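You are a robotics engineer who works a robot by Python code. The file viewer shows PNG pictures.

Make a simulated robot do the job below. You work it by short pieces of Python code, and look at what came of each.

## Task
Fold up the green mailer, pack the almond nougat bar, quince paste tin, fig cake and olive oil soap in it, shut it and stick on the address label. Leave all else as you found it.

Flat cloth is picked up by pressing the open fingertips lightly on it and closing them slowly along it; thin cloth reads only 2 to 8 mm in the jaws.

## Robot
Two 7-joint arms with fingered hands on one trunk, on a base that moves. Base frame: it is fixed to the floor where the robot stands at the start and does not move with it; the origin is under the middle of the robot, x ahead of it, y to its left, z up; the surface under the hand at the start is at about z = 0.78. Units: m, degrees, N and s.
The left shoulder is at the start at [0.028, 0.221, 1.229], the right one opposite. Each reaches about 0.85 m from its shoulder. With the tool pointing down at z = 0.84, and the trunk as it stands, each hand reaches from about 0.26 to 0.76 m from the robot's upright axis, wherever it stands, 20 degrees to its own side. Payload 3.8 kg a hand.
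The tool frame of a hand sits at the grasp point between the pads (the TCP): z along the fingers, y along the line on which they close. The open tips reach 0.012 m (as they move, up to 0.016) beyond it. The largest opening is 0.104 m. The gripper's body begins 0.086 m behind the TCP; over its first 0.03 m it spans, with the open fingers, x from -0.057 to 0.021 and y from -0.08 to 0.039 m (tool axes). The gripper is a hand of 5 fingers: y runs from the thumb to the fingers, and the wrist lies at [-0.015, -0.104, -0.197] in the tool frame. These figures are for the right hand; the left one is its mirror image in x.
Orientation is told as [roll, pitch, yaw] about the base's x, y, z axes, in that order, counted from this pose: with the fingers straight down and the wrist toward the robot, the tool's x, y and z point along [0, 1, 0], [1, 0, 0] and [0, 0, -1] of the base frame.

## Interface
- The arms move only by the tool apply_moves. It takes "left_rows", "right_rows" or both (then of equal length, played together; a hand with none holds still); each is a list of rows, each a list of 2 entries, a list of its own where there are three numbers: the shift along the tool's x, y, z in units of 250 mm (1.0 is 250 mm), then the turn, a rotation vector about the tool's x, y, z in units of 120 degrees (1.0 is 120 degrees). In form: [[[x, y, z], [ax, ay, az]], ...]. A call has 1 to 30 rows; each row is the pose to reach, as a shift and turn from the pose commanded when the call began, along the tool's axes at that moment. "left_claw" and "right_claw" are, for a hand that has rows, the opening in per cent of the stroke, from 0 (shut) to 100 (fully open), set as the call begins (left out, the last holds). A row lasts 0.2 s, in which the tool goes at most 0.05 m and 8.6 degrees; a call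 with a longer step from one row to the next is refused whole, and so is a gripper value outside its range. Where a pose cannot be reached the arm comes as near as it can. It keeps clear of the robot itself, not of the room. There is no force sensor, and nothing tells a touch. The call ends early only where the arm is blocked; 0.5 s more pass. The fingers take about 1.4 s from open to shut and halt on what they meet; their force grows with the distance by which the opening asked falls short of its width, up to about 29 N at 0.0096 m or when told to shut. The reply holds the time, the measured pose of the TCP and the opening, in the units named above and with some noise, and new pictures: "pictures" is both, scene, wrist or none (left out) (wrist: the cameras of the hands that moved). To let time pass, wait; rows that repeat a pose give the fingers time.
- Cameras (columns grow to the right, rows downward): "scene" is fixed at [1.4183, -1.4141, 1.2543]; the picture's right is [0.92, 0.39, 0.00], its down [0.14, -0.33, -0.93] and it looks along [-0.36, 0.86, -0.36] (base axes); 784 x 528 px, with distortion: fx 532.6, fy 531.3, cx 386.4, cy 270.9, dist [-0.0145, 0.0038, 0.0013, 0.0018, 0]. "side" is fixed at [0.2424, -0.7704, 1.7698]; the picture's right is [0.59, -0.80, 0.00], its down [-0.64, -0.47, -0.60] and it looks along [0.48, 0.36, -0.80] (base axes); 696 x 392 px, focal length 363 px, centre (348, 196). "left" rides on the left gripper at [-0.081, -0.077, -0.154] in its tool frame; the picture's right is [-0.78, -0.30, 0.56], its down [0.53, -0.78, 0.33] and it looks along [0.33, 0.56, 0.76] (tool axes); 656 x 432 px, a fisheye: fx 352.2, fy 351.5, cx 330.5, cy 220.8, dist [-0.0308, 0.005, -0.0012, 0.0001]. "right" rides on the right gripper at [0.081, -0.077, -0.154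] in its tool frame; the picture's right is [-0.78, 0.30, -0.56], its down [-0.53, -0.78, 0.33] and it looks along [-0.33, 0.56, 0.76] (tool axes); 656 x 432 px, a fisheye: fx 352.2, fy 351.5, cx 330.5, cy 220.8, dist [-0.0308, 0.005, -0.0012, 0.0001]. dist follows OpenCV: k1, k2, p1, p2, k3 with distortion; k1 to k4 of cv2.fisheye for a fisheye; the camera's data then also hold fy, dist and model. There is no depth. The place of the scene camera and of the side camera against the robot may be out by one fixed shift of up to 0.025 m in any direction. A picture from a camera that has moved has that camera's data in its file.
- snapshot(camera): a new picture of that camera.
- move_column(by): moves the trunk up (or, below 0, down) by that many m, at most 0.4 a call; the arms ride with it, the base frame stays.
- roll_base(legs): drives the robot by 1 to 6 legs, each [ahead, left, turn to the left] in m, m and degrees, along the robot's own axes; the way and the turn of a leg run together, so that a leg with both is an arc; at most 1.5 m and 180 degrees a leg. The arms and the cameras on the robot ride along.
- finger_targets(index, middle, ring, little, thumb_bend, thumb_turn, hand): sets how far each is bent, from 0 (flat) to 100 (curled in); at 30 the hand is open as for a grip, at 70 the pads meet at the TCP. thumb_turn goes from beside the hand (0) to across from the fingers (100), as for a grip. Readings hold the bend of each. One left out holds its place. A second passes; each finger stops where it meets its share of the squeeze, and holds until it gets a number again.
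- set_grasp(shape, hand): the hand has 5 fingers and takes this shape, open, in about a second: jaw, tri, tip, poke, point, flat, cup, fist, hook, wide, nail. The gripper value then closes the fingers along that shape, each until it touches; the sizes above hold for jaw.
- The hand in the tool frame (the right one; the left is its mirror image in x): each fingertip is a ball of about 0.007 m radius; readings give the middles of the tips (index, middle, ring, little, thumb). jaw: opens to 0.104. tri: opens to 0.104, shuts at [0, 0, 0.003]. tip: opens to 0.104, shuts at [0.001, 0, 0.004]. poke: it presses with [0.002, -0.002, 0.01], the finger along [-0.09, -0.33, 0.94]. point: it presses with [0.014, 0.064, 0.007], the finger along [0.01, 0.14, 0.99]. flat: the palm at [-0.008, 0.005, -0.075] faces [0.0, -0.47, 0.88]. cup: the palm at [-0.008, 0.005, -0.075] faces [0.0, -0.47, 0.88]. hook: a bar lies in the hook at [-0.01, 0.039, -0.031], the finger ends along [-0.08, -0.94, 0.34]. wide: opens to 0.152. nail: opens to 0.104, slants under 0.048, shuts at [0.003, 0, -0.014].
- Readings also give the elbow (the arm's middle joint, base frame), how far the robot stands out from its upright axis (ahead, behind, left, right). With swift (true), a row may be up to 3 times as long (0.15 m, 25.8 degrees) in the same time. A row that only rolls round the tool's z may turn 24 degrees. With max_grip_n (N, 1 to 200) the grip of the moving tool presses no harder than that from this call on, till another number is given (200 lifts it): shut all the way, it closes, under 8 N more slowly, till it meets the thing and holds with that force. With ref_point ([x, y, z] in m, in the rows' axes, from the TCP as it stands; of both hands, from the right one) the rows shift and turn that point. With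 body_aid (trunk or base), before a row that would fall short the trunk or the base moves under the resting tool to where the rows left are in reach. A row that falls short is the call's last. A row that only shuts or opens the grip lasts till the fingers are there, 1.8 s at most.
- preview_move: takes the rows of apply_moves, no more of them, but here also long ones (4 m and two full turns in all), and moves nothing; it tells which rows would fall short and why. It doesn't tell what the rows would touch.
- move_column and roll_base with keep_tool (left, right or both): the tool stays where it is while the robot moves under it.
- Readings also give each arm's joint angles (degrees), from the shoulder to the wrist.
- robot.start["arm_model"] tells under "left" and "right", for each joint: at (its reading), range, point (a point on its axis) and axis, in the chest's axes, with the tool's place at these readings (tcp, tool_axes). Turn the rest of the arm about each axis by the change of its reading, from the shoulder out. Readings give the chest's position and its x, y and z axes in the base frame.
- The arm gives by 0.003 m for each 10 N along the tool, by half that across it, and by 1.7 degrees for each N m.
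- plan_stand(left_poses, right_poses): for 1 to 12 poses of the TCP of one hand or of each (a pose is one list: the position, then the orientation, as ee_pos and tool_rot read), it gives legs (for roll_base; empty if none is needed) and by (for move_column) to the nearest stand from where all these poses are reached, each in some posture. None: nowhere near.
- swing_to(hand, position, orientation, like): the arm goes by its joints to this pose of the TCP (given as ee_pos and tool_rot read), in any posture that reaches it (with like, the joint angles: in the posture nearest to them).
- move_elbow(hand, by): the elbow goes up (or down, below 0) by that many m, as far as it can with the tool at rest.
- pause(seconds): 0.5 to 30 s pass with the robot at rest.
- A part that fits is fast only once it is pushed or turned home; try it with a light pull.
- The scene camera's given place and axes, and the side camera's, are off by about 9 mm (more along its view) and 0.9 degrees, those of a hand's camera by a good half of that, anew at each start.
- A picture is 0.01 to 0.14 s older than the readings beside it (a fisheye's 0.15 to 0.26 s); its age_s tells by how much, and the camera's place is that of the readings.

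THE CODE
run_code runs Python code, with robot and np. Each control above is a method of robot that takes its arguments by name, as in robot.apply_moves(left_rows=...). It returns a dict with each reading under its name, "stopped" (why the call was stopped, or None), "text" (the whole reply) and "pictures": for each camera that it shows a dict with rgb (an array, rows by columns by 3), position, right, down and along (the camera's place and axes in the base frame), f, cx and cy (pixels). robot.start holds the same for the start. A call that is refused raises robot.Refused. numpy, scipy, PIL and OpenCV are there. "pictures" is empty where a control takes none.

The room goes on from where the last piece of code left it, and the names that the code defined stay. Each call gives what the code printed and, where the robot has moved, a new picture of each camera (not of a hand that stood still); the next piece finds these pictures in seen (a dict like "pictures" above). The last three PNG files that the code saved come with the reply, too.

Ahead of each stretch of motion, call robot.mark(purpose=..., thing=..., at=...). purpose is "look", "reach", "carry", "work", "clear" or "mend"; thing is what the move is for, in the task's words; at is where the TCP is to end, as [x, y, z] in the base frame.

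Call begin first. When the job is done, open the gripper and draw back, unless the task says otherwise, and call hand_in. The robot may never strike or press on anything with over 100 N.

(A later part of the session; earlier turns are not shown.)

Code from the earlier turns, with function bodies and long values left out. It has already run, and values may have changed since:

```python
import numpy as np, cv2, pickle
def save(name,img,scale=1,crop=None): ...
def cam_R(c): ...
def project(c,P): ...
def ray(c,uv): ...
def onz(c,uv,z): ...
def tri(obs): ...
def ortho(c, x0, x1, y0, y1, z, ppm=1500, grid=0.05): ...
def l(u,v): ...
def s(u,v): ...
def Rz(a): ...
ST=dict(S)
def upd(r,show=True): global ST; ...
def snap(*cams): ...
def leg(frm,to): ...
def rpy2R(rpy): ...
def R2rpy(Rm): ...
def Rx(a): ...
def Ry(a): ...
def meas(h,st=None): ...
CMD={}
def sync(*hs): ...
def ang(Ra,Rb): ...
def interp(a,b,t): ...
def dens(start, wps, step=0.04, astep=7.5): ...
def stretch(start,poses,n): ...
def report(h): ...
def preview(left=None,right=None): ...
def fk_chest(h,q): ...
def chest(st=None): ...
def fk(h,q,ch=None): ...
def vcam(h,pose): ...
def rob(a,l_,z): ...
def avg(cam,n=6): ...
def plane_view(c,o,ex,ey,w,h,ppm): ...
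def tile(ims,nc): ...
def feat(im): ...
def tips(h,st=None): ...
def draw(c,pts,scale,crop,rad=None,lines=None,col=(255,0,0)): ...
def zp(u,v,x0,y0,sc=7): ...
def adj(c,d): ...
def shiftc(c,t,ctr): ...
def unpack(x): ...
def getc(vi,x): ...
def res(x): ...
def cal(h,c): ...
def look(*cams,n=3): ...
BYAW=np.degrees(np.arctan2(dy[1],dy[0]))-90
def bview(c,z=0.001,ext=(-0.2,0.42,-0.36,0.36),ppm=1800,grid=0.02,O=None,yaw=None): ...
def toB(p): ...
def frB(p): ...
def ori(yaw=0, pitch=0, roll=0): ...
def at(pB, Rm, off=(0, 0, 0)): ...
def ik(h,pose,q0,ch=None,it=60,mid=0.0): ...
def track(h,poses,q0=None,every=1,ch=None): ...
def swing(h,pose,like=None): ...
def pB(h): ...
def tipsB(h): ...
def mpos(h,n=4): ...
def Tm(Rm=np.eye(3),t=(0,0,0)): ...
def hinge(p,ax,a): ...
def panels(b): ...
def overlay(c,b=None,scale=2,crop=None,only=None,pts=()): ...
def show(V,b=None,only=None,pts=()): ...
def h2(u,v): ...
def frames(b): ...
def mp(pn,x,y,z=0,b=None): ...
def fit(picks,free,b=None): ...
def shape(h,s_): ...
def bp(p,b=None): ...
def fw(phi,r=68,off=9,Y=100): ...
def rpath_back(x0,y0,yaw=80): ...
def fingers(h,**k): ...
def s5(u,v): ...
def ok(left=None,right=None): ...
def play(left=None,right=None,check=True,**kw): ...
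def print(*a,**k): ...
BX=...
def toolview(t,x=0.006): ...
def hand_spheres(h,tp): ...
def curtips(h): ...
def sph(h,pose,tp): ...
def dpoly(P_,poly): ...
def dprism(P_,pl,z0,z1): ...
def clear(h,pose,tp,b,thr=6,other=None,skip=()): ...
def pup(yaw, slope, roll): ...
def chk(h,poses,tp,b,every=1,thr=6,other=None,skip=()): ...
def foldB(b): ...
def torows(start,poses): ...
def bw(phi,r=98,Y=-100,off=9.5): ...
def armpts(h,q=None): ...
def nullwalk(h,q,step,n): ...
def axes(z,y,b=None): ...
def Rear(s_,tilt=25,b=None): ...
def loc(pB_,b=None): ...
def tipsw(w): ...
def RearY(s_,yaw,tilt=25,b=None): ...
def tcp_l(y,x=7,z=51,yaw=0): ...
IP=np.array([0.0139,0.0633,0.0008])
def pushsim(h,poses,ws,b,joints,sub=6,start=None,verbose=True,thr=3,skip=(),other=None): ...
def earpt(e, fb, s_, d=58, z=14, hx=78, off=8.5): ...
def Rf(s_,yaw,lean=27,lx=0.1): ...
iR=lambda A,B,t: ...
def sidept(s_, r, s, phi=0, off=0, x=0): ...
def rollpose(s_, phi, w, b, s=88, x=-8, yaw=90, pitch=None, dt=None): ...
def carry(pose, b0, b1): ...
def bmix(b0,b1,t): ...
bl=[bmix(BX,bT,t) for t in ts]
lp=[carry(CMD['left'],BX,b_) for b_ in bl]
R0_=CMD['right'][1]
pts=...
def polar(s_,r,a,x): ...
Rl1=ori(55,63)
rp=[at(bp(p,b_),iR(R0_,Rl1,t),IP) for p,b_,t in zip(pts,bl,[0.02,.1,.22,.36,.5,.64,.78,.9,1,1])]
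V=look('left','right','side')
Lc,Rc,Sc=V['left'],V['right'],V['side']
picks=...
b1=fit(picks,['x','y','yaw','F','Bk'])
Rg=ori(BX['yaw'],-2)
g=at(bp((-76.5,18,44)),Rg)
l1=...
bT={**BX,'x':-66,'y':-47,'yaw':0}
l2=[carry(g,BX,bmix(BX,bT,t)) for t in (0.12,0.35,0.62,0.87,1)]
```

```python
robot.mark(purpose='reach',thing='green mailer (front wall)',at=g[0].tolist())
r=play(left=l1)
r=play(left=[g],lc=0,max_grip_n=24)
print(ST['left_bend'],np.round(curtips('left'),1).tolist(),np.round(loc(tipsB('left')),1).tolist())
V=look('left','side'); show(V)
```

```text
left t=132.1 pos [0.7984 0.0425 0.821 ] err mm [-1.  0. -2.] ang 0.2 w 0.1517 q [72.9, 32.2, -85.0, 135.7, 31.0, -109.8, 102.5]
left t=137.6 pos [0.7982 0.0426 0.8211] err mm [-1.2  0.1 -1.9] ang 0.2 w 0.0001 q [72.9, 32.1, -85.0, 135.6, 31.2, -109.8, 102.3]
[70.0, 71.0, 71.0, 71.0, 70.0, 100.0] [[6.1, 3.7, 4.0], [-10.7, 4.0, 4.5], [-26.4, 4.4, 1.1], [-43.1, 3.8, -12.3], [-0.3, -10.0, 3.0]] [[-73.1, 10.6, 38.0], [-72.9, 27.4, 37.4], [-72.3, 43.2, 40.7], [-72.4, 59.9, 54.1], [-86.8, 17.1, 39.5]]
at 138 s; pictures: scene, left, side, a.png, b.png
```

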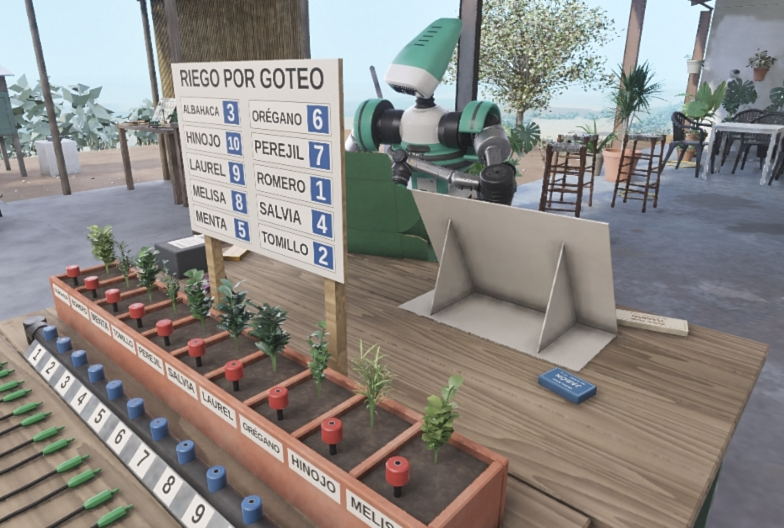

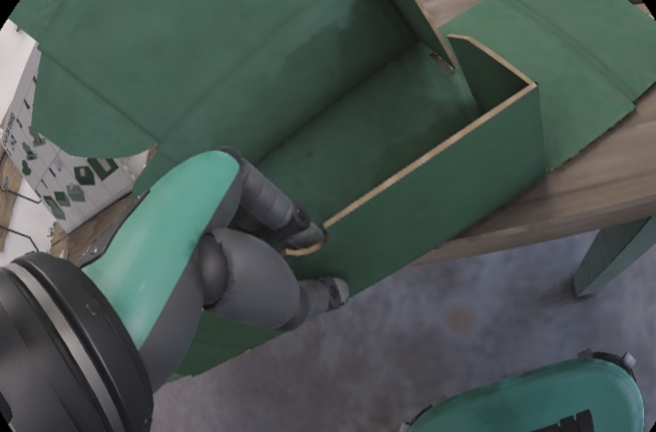

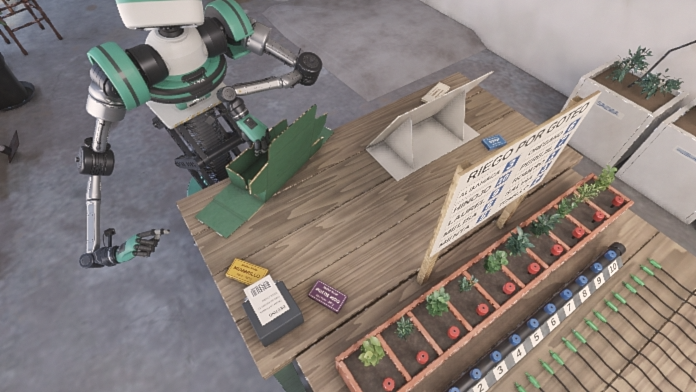

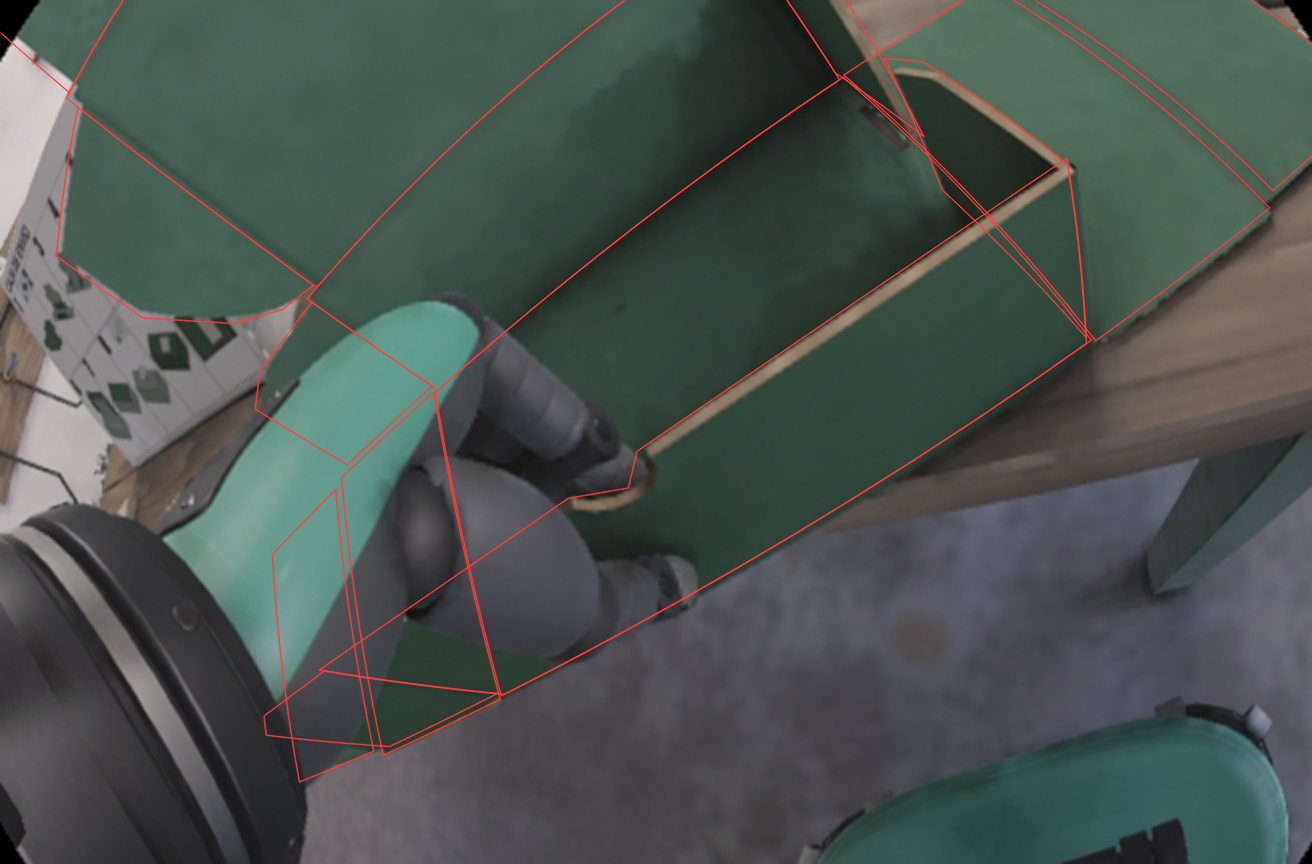

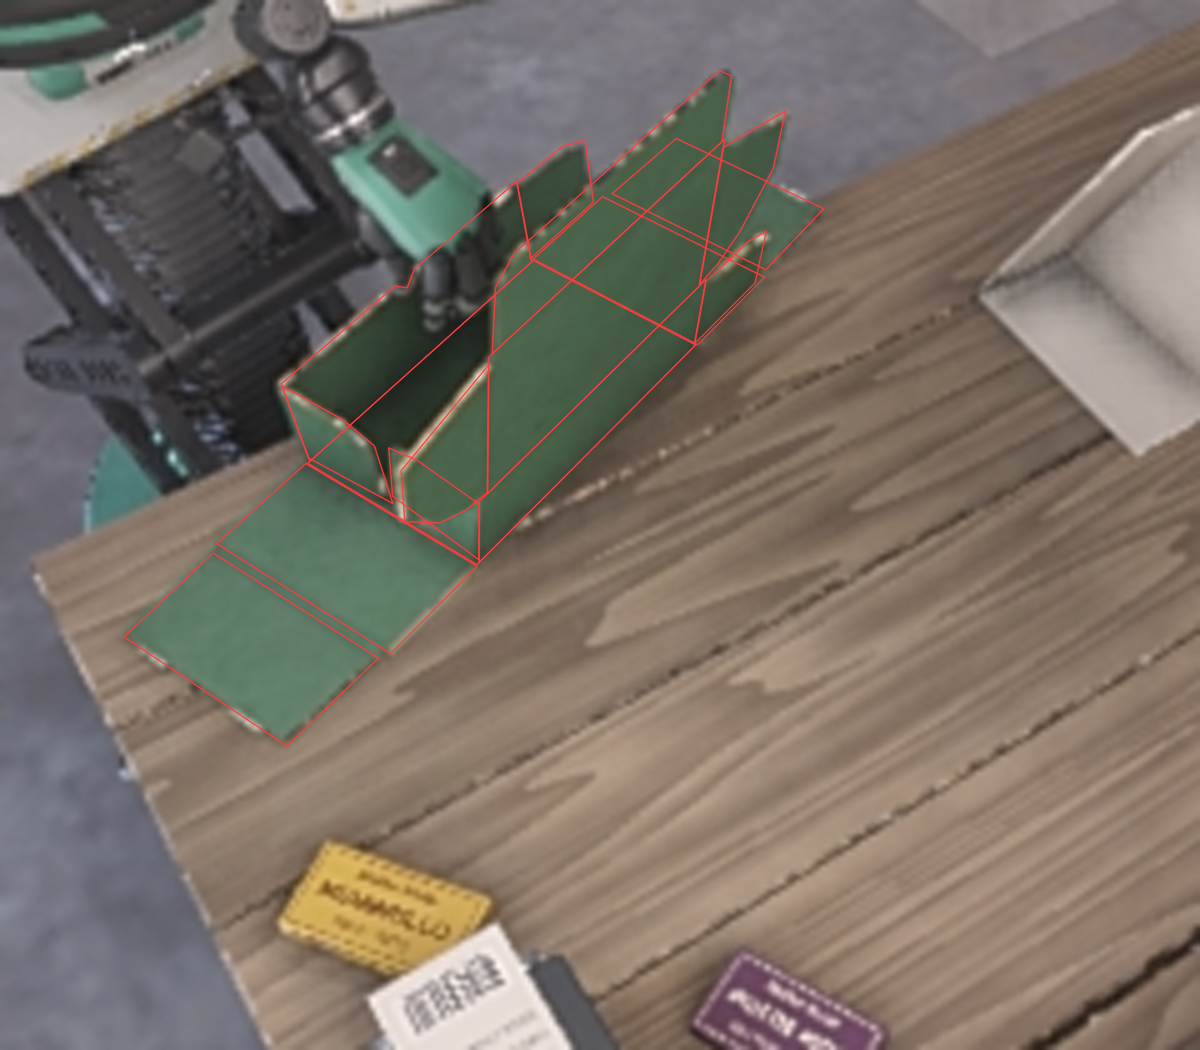

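```python
robot.mark(purpose='carry',thing='green mailer',at=l2[-1][0].tolist())
r=play(left=l2)
BX.update(x=-66,y=-47,yaw=0)
V=look('left','right','side'); show(V)
```

```text
left t=139.0 pos [0.7358 0.0272 0.8221] err mm [-1.2 -1.3 -0.9] ang 0.4 w 0.0001 q [76.3, 23.4, -85.5, 126.0, 32.8, -103.2, 93.4]
at 139 s; pictures: scene, left, side, a.png, b.png, c.png
```

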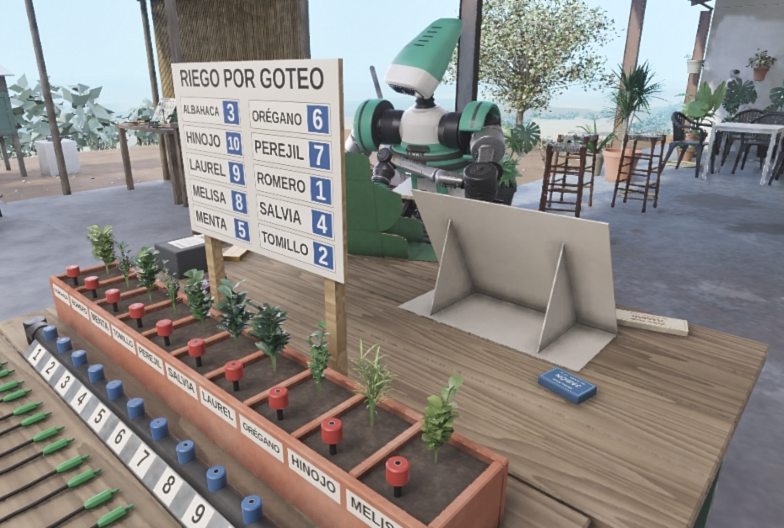

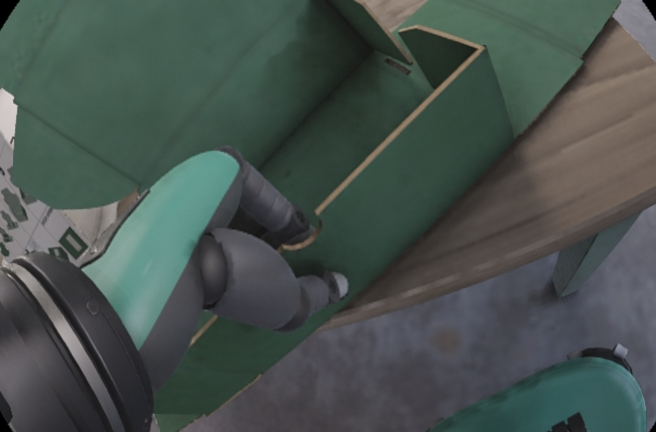

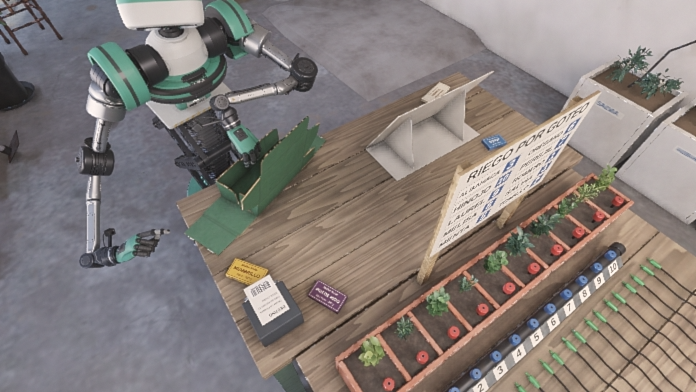

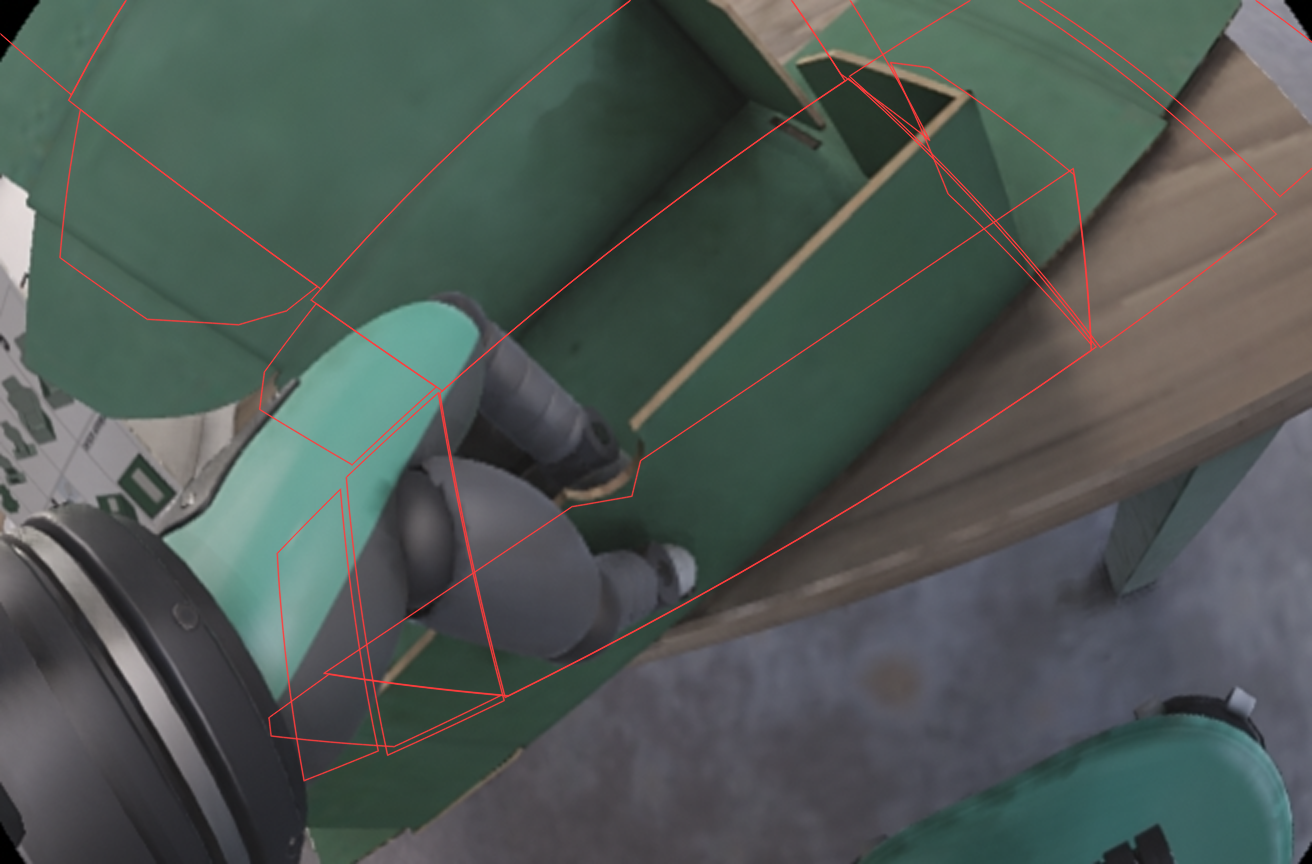

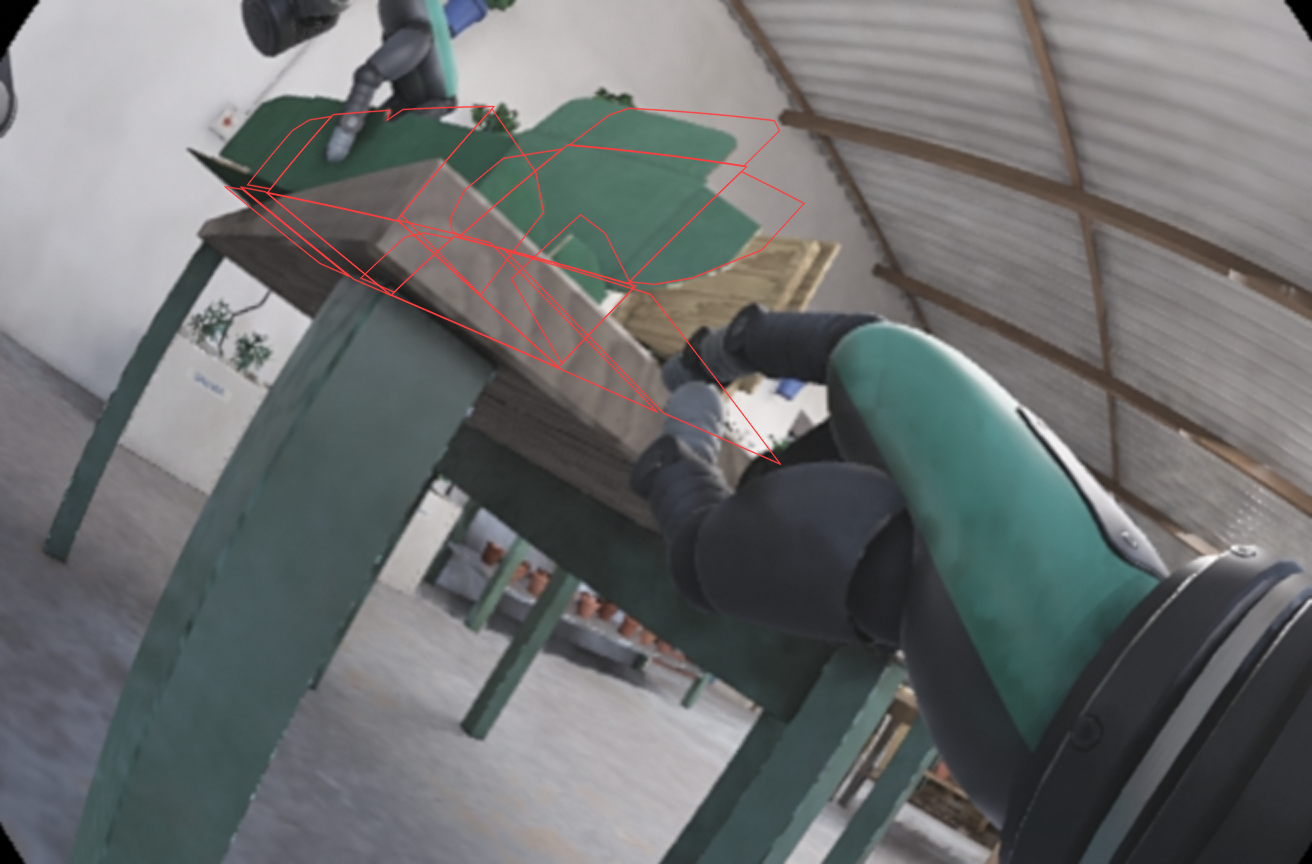

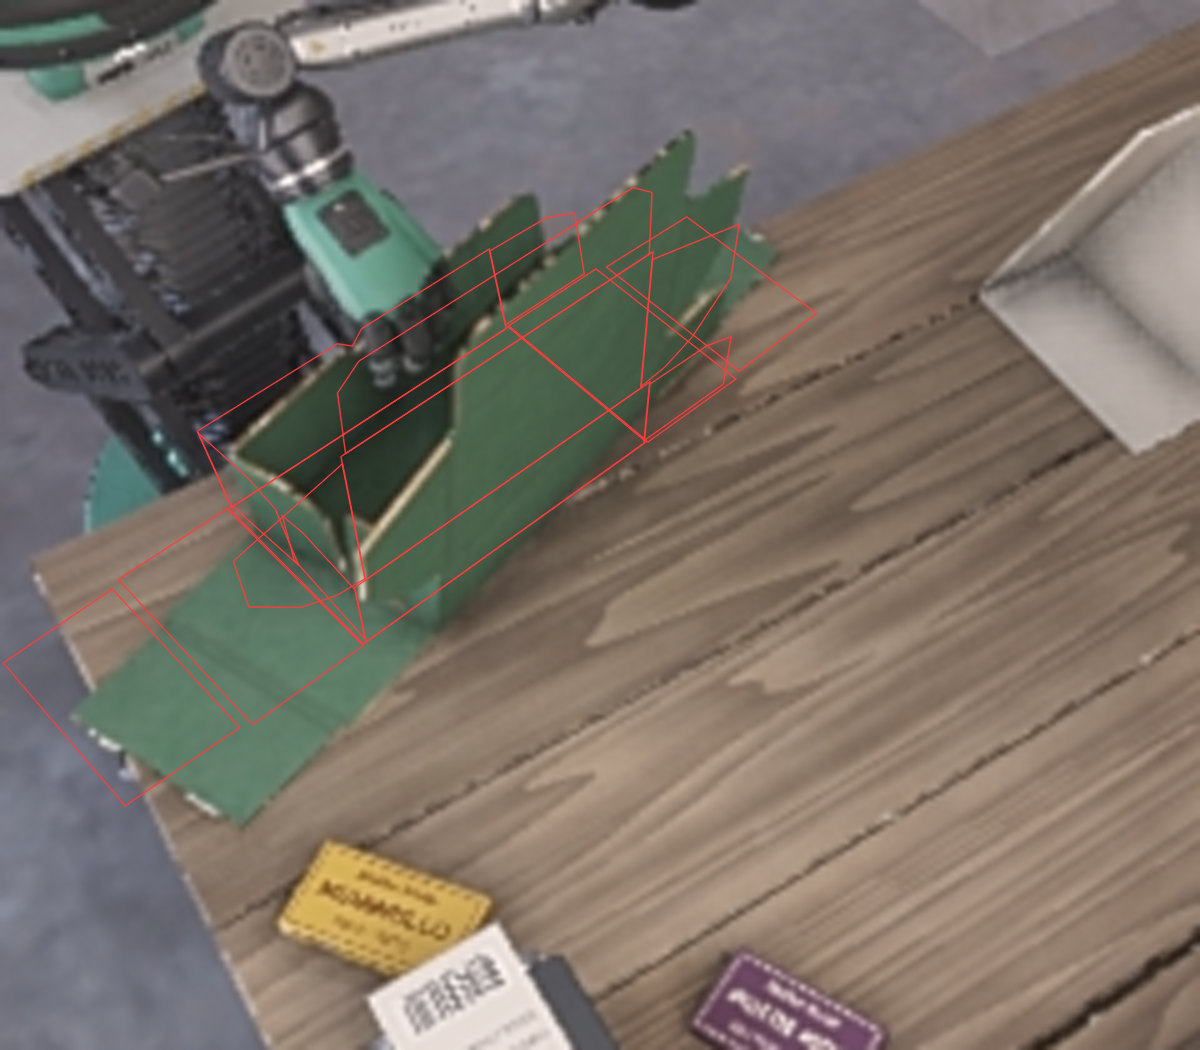

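```python
Lc,Rc,Sc=V['left'],V['right'],V['side']
picks=[(Lc,h2(1165,122),'sR',(-80,-208)),(Lc,h2(968,94),'F',(-163,-120)),(Lc,h2(1030,275),'sR',(-80,-123)),(Lc,h2(750,102),'base',(79,-122)),(Lc,h2(30,203),'tuck',(317,109)),
(Sc,s5(241,826),'iR',(74,-296)),(Sc,s5(72,716),'iR',(-74,-296)),(Sc,s5(777,254),'iL',(74,296)),(Sc,s5(748,167),'dL',(284,186)),(Sc,s5(361,555),'dR',(284,-186)),(Sc,s5(230,455),'F',(-163,-120))]
b1=fit(picks,['x','y','yaw','F','Bk'],{**BX,'yaw':12})
BX.update(b1)
show({'left':Lc,'side':Sc})
print(ST['left_bend'],np.round(curtips('left'),1).tolist(),np.round(loc(tipsB('left')),1).tolist(), np.round(loc(pB('left')),1))
print(mp('iR',-74,-296),mp('iR',74,-296),mp('base',-79,122))
print(clear('left',meas('left'),curtips('left'),BX,10))
```

```text
{'x': -63.5, 'y': -28.8, 'yaw': 13.2, 'F': 91.5, 'Bk': 75.3} res [ 0.   0.3 -0.   0.   1.1  0.7 -0.9 -2.1 -4.  -1.   1.1  1.1  0.3  1.1  0.9 -0.7  0.3 -0.5  1.   0.4 -0.2 -0.2]
[68.0, 71.0, 72.0, 72.0, 69.0, 100.0] [[5.2, 3.7, 4.7], [-11.5, 1.8, 4.4], [-25.8, 0.4, -1.4], [-41.9, 1.6, -12.4], [0.7, -7.9, 3.3]] [[-73.5, 10.7, 38.2], [-71.6, 27.4, 38.7], [-69.6, 41.6, 44.6], [-64.4, 56.8, 55.7], [-83.8, 17.6, 40.1]] [-75.8  16.6  43.1]
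[ -67.953  -333.8773    2.    ] [  76.1367 -300.0814    2.    ] [-168.2715   71.9369    2.    ]
{'indexT/F': -4, 'thumbT/F': -3, 'middleT/F': -2, 'index2/F': -1, 'ringT/F': 0, 'thumb2/F': 1, 'middle2/F': 3, 'ring2/F': 5, 'littleT/F': 5, 'little2/F': 7}
at 139 s; pictures: a.png, b.png
```

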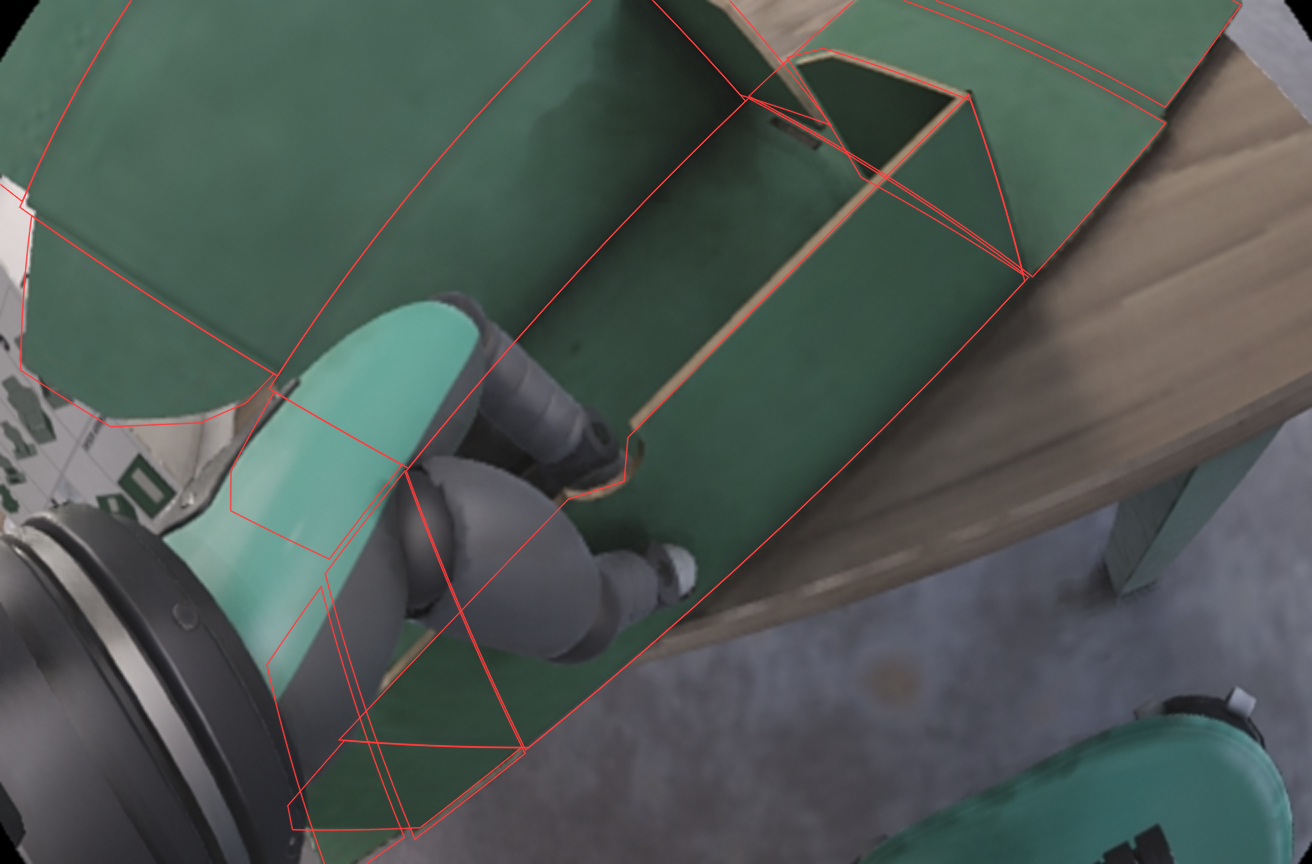

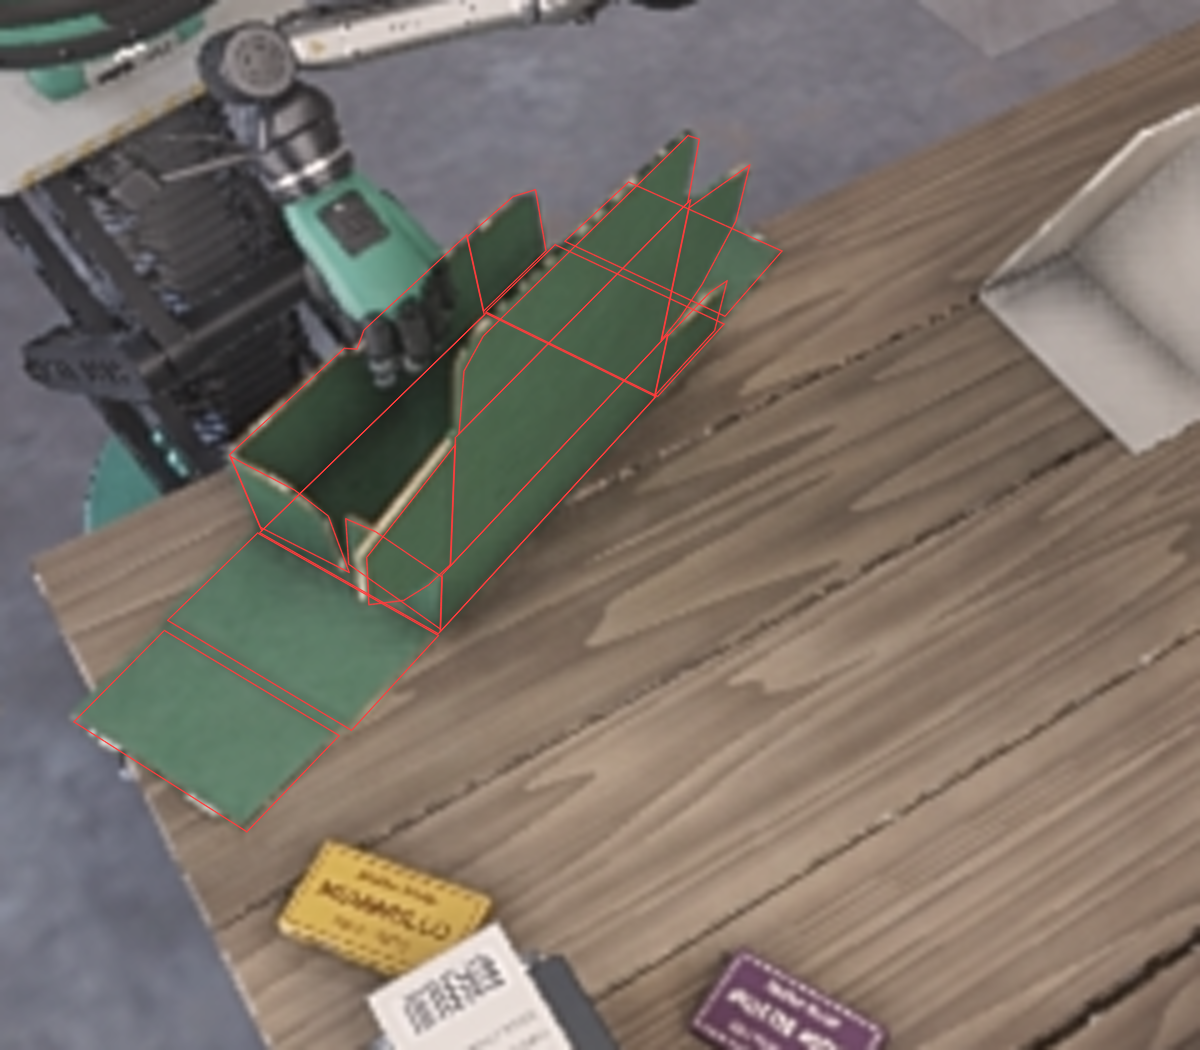

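```python
p0,R0l=CMD['left']
def shiftB(pose,d,dyaw=0): return pose[0]+Rz(BYAW)@np.array(d)/1000, Rz(dyaw)@pose[1]
l3=[shiftB(CMD['left'],(0,-6,0),-4),shiftB(CMD['left'],(-1,-13,0),-8),shiftB(CMD['left'],(-1,-16,0),-10),shiftB(CMD['left'],(-1,-16,-3),-10)]
track('left',l3,every=5)
robot.mark(purpose='carry',thing='green mailer',at=l3[-1][0].tolist())
r=play(left=l3)
BX.update(x=-63.5,y=-52,yaw=6)
V=look('left','right','side'); show(V); print(ST['left_bend'],np.round(curtips('left'),1).tolist())
```

```text
0 [  77   24  -86  126   33 -100   90] err 0.0000 elbow [-210.  313.  210.] wrist [-239.  -13.  245.]
3 [ 77  24 -87 126  33 -96  86] err 0.0000 elbow [-209.  313.  212.] wrist [-237.  -13.  242.]
left t=140.1 pos [0.7219 0.0312 0.8206] err mm [ 0.6 -0.5  0.6] ang 0.5 w 0.0001 q [76.9, 24.0, -86.2, 125.9, 32.9, -96.1, 85.4]
[68.0, 71.0, 72.0, 72.0, 69.0, 100.0] [[5.2, 3.7, 4.7], [-10.2, 2.0, 3.6], [-26.1, -1.0, -1.2], [-41.9, 1.6, -12.4], [0.7, -7.9, 3.3]]
at 140 s; pictures: scene, left, side, a.png, b.png, c.png
```

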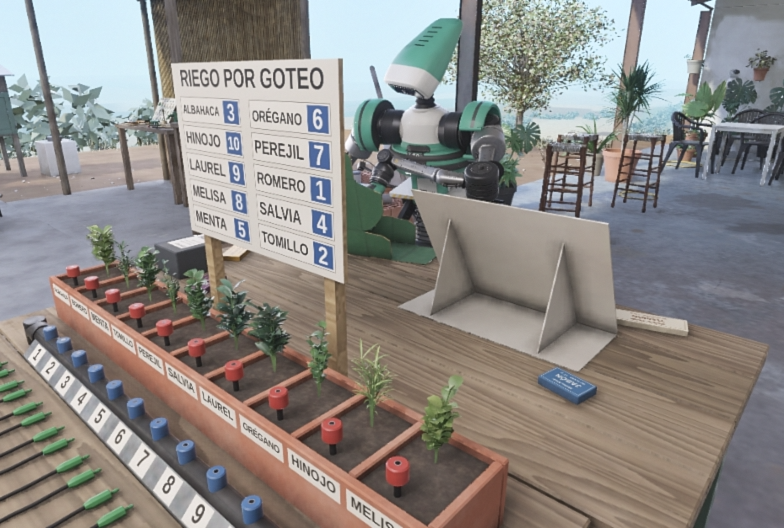

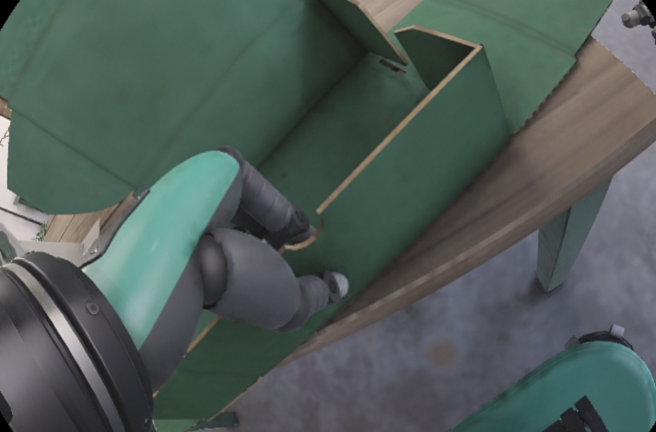

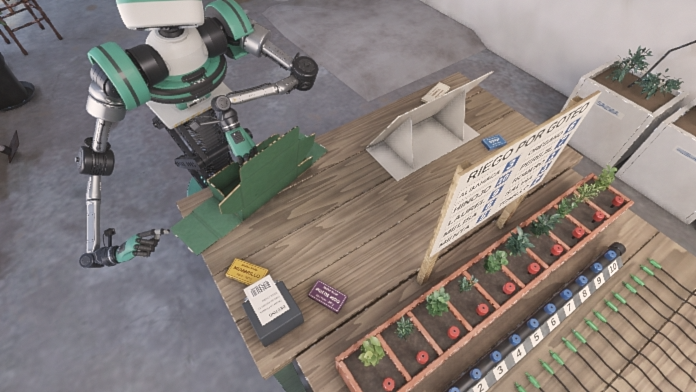

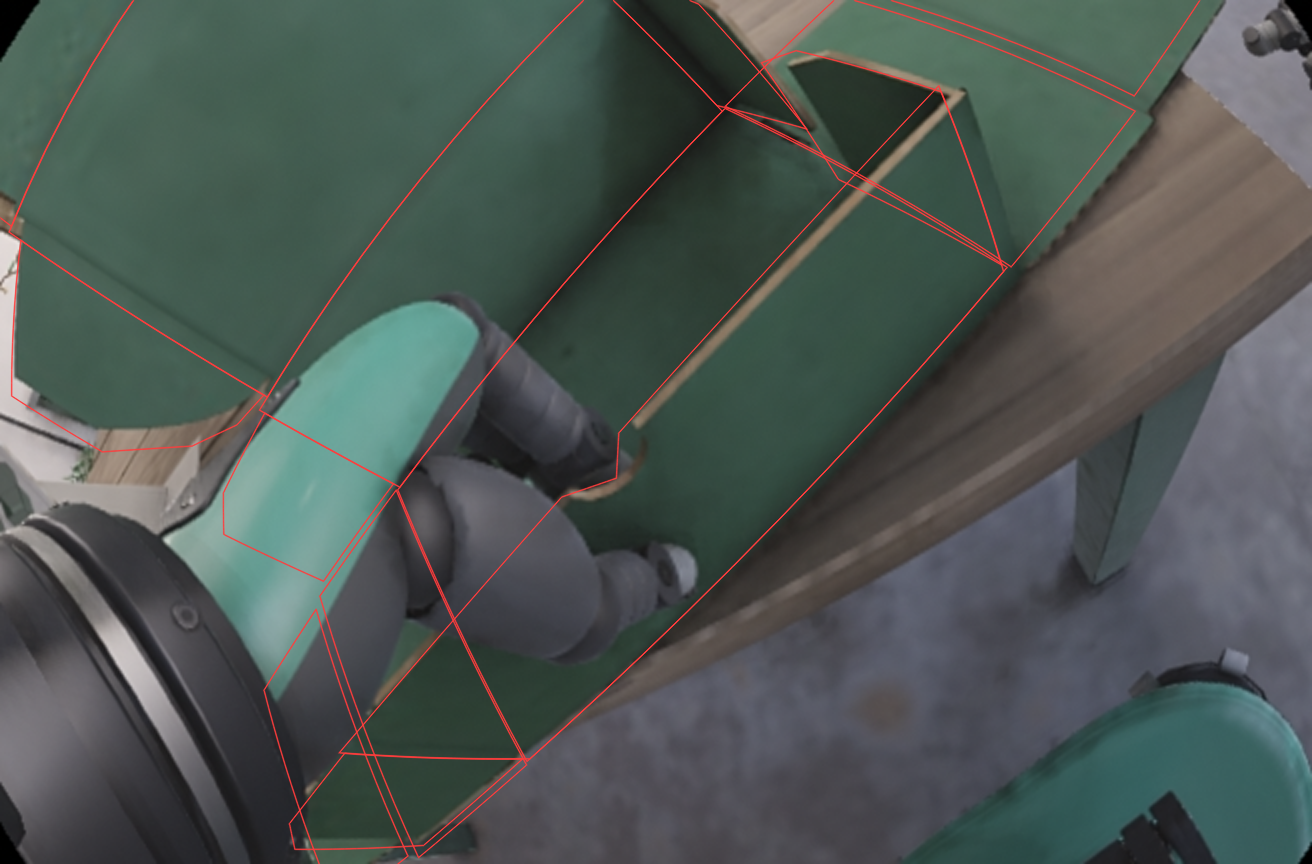

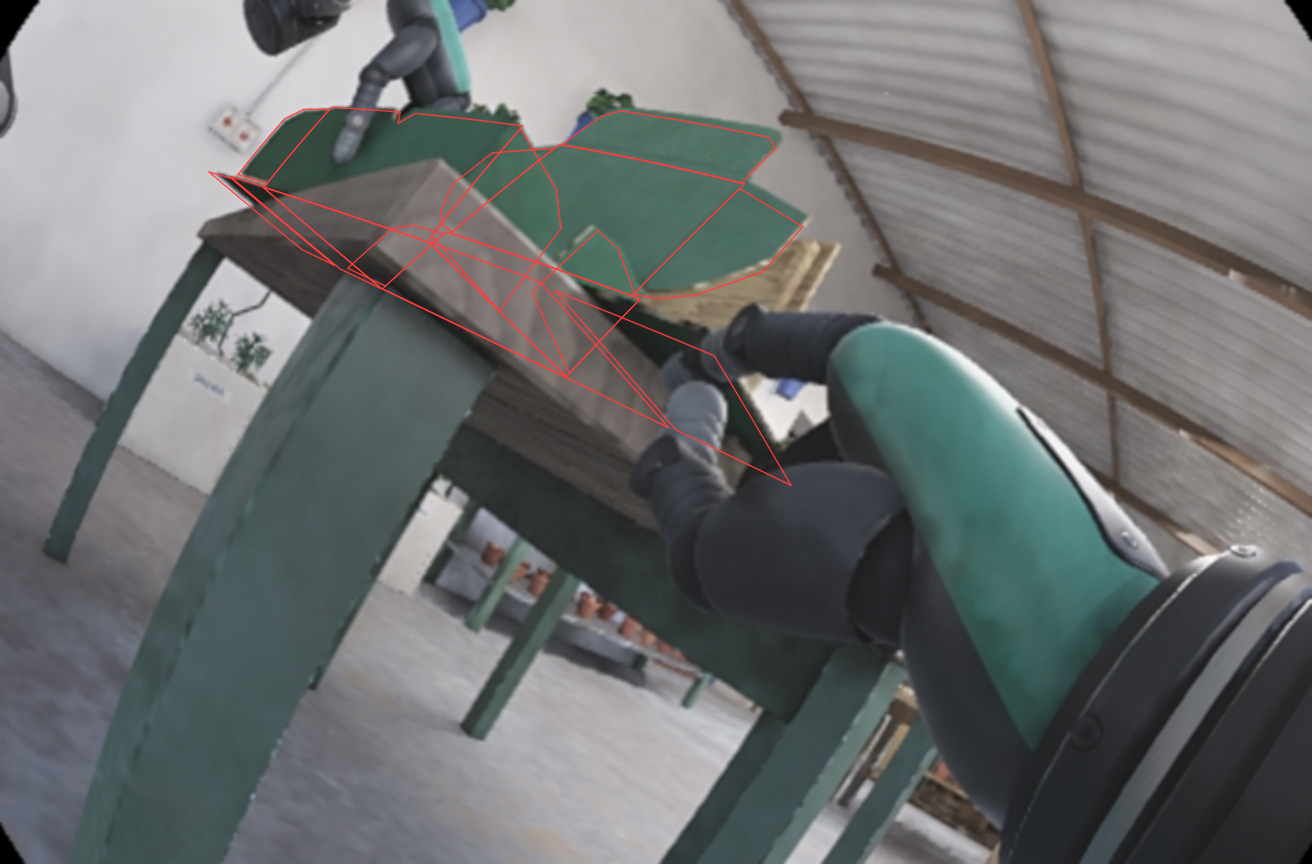

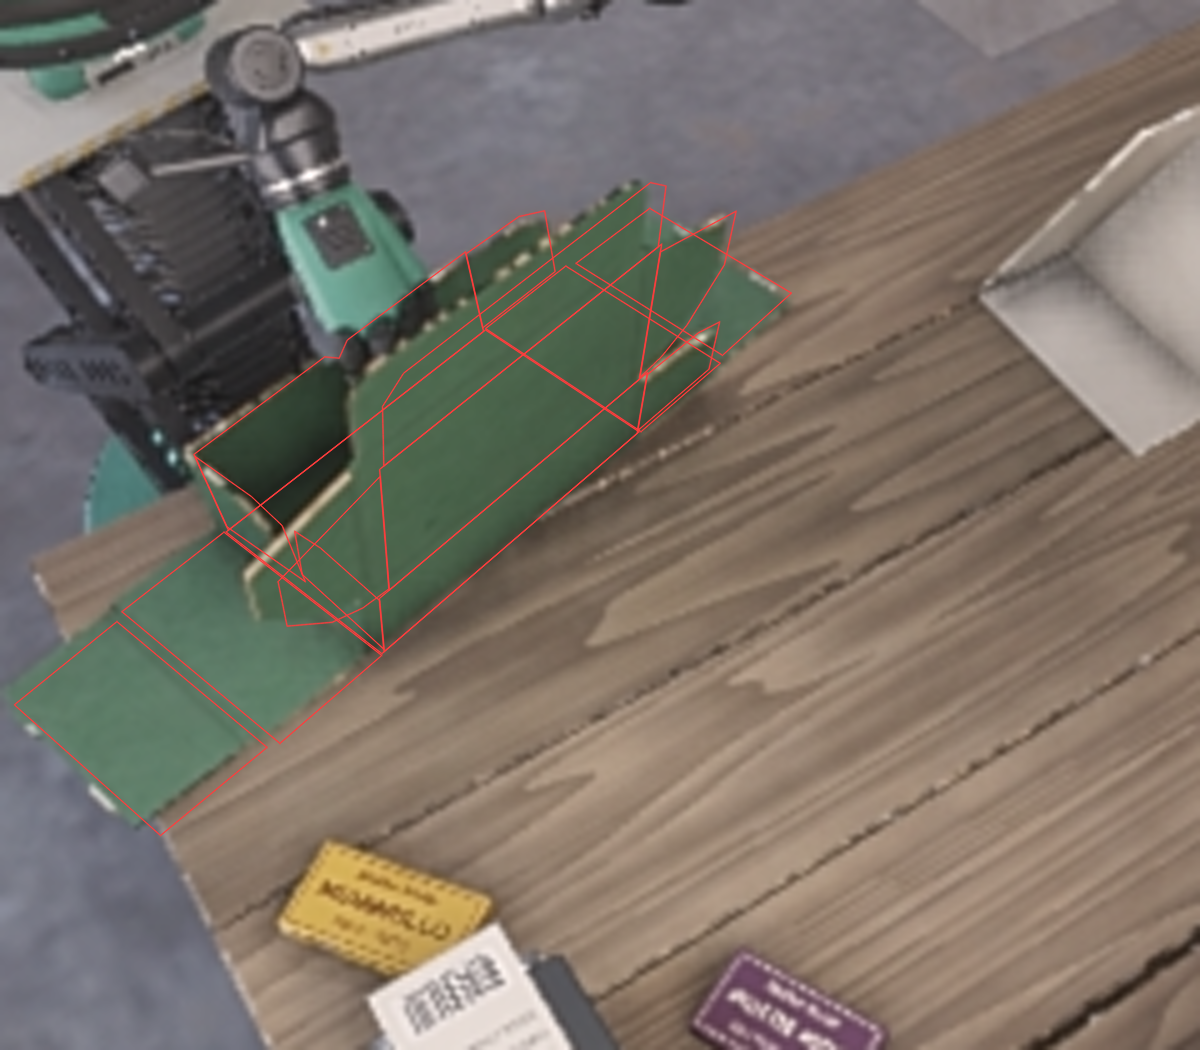

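```python
Lc,Rc,Sc=V['left'],V['right'],V['side']
picks=[(Lc,h2(1153,119),'sR',(-80,-208)),(Lc,h2(963,92),'F',(-163,-120)),(Lc,h2(1020,272),'sR',(-80,-123)),(Lc,h2(738,103),'base',(79,-122)),(Lc,h2(14,228),'tuck',(317,109)),
(Sc,s5(141,826),'iR',(74,-296)),(Sc,s5(3,692),'iR',(-74,-296)),(Sc,s5(789,293),'iL',(74,296)),(Sc,s5(725,216),'dL',(284,186)),(Sc,s5(247,575),'dR',(284,-186)),(Sc,s5(187,452),'F',(-163,-120)),(Sc,s5(372,652),'base',(79,-122)),
(Rc,h2(808,218),'dR',(284,-186)),(Rc,h2(728,352),'iR',(-74,-296))]
b1=fit(picks,['x','y','yaw','F','Bk'])
b2=fit(picks,['x','y','yaw','F','Bk','pitch','roll','z'])
show(V,b2)
```

```text
{'x': -65.7, 'y': -55.2, 'yaw': 4.8, 'F': 90.4, 'Bk': 76.7} res [-0.7 -1.2  0.1 -0.4  2.4 -0.3 -0.2  0.7 -2.  -4.8  0.8  1.2  0.2  1.3  0.3  1.   0.1 -0.9  1.7  0.2 -0.3 -0.4 -0.2  0.3 -0.8  0.  -9.  -3.5]
{'x': -66.2, 'y': -56.9, 'yaw': 5.3, 'F': 92.5, 'Bk': 75.7, 'pitch': -0.9, 'roll': -0.7, 'z': -0.9} res [-0.5 -1.9 -0.2  0.7  4.4 -0.7  0.4 -0.  -0.7 -0.8  0.7  1.5 -0.   2.1 -0.4  1.8  0.1 -0.5  2.4 -0.2 -0.   0.7 -0.4  0.6 -1.5 -0.1 -6.2 -0.6]
at 140 s; pictures: a.png, b.png, c.png
```

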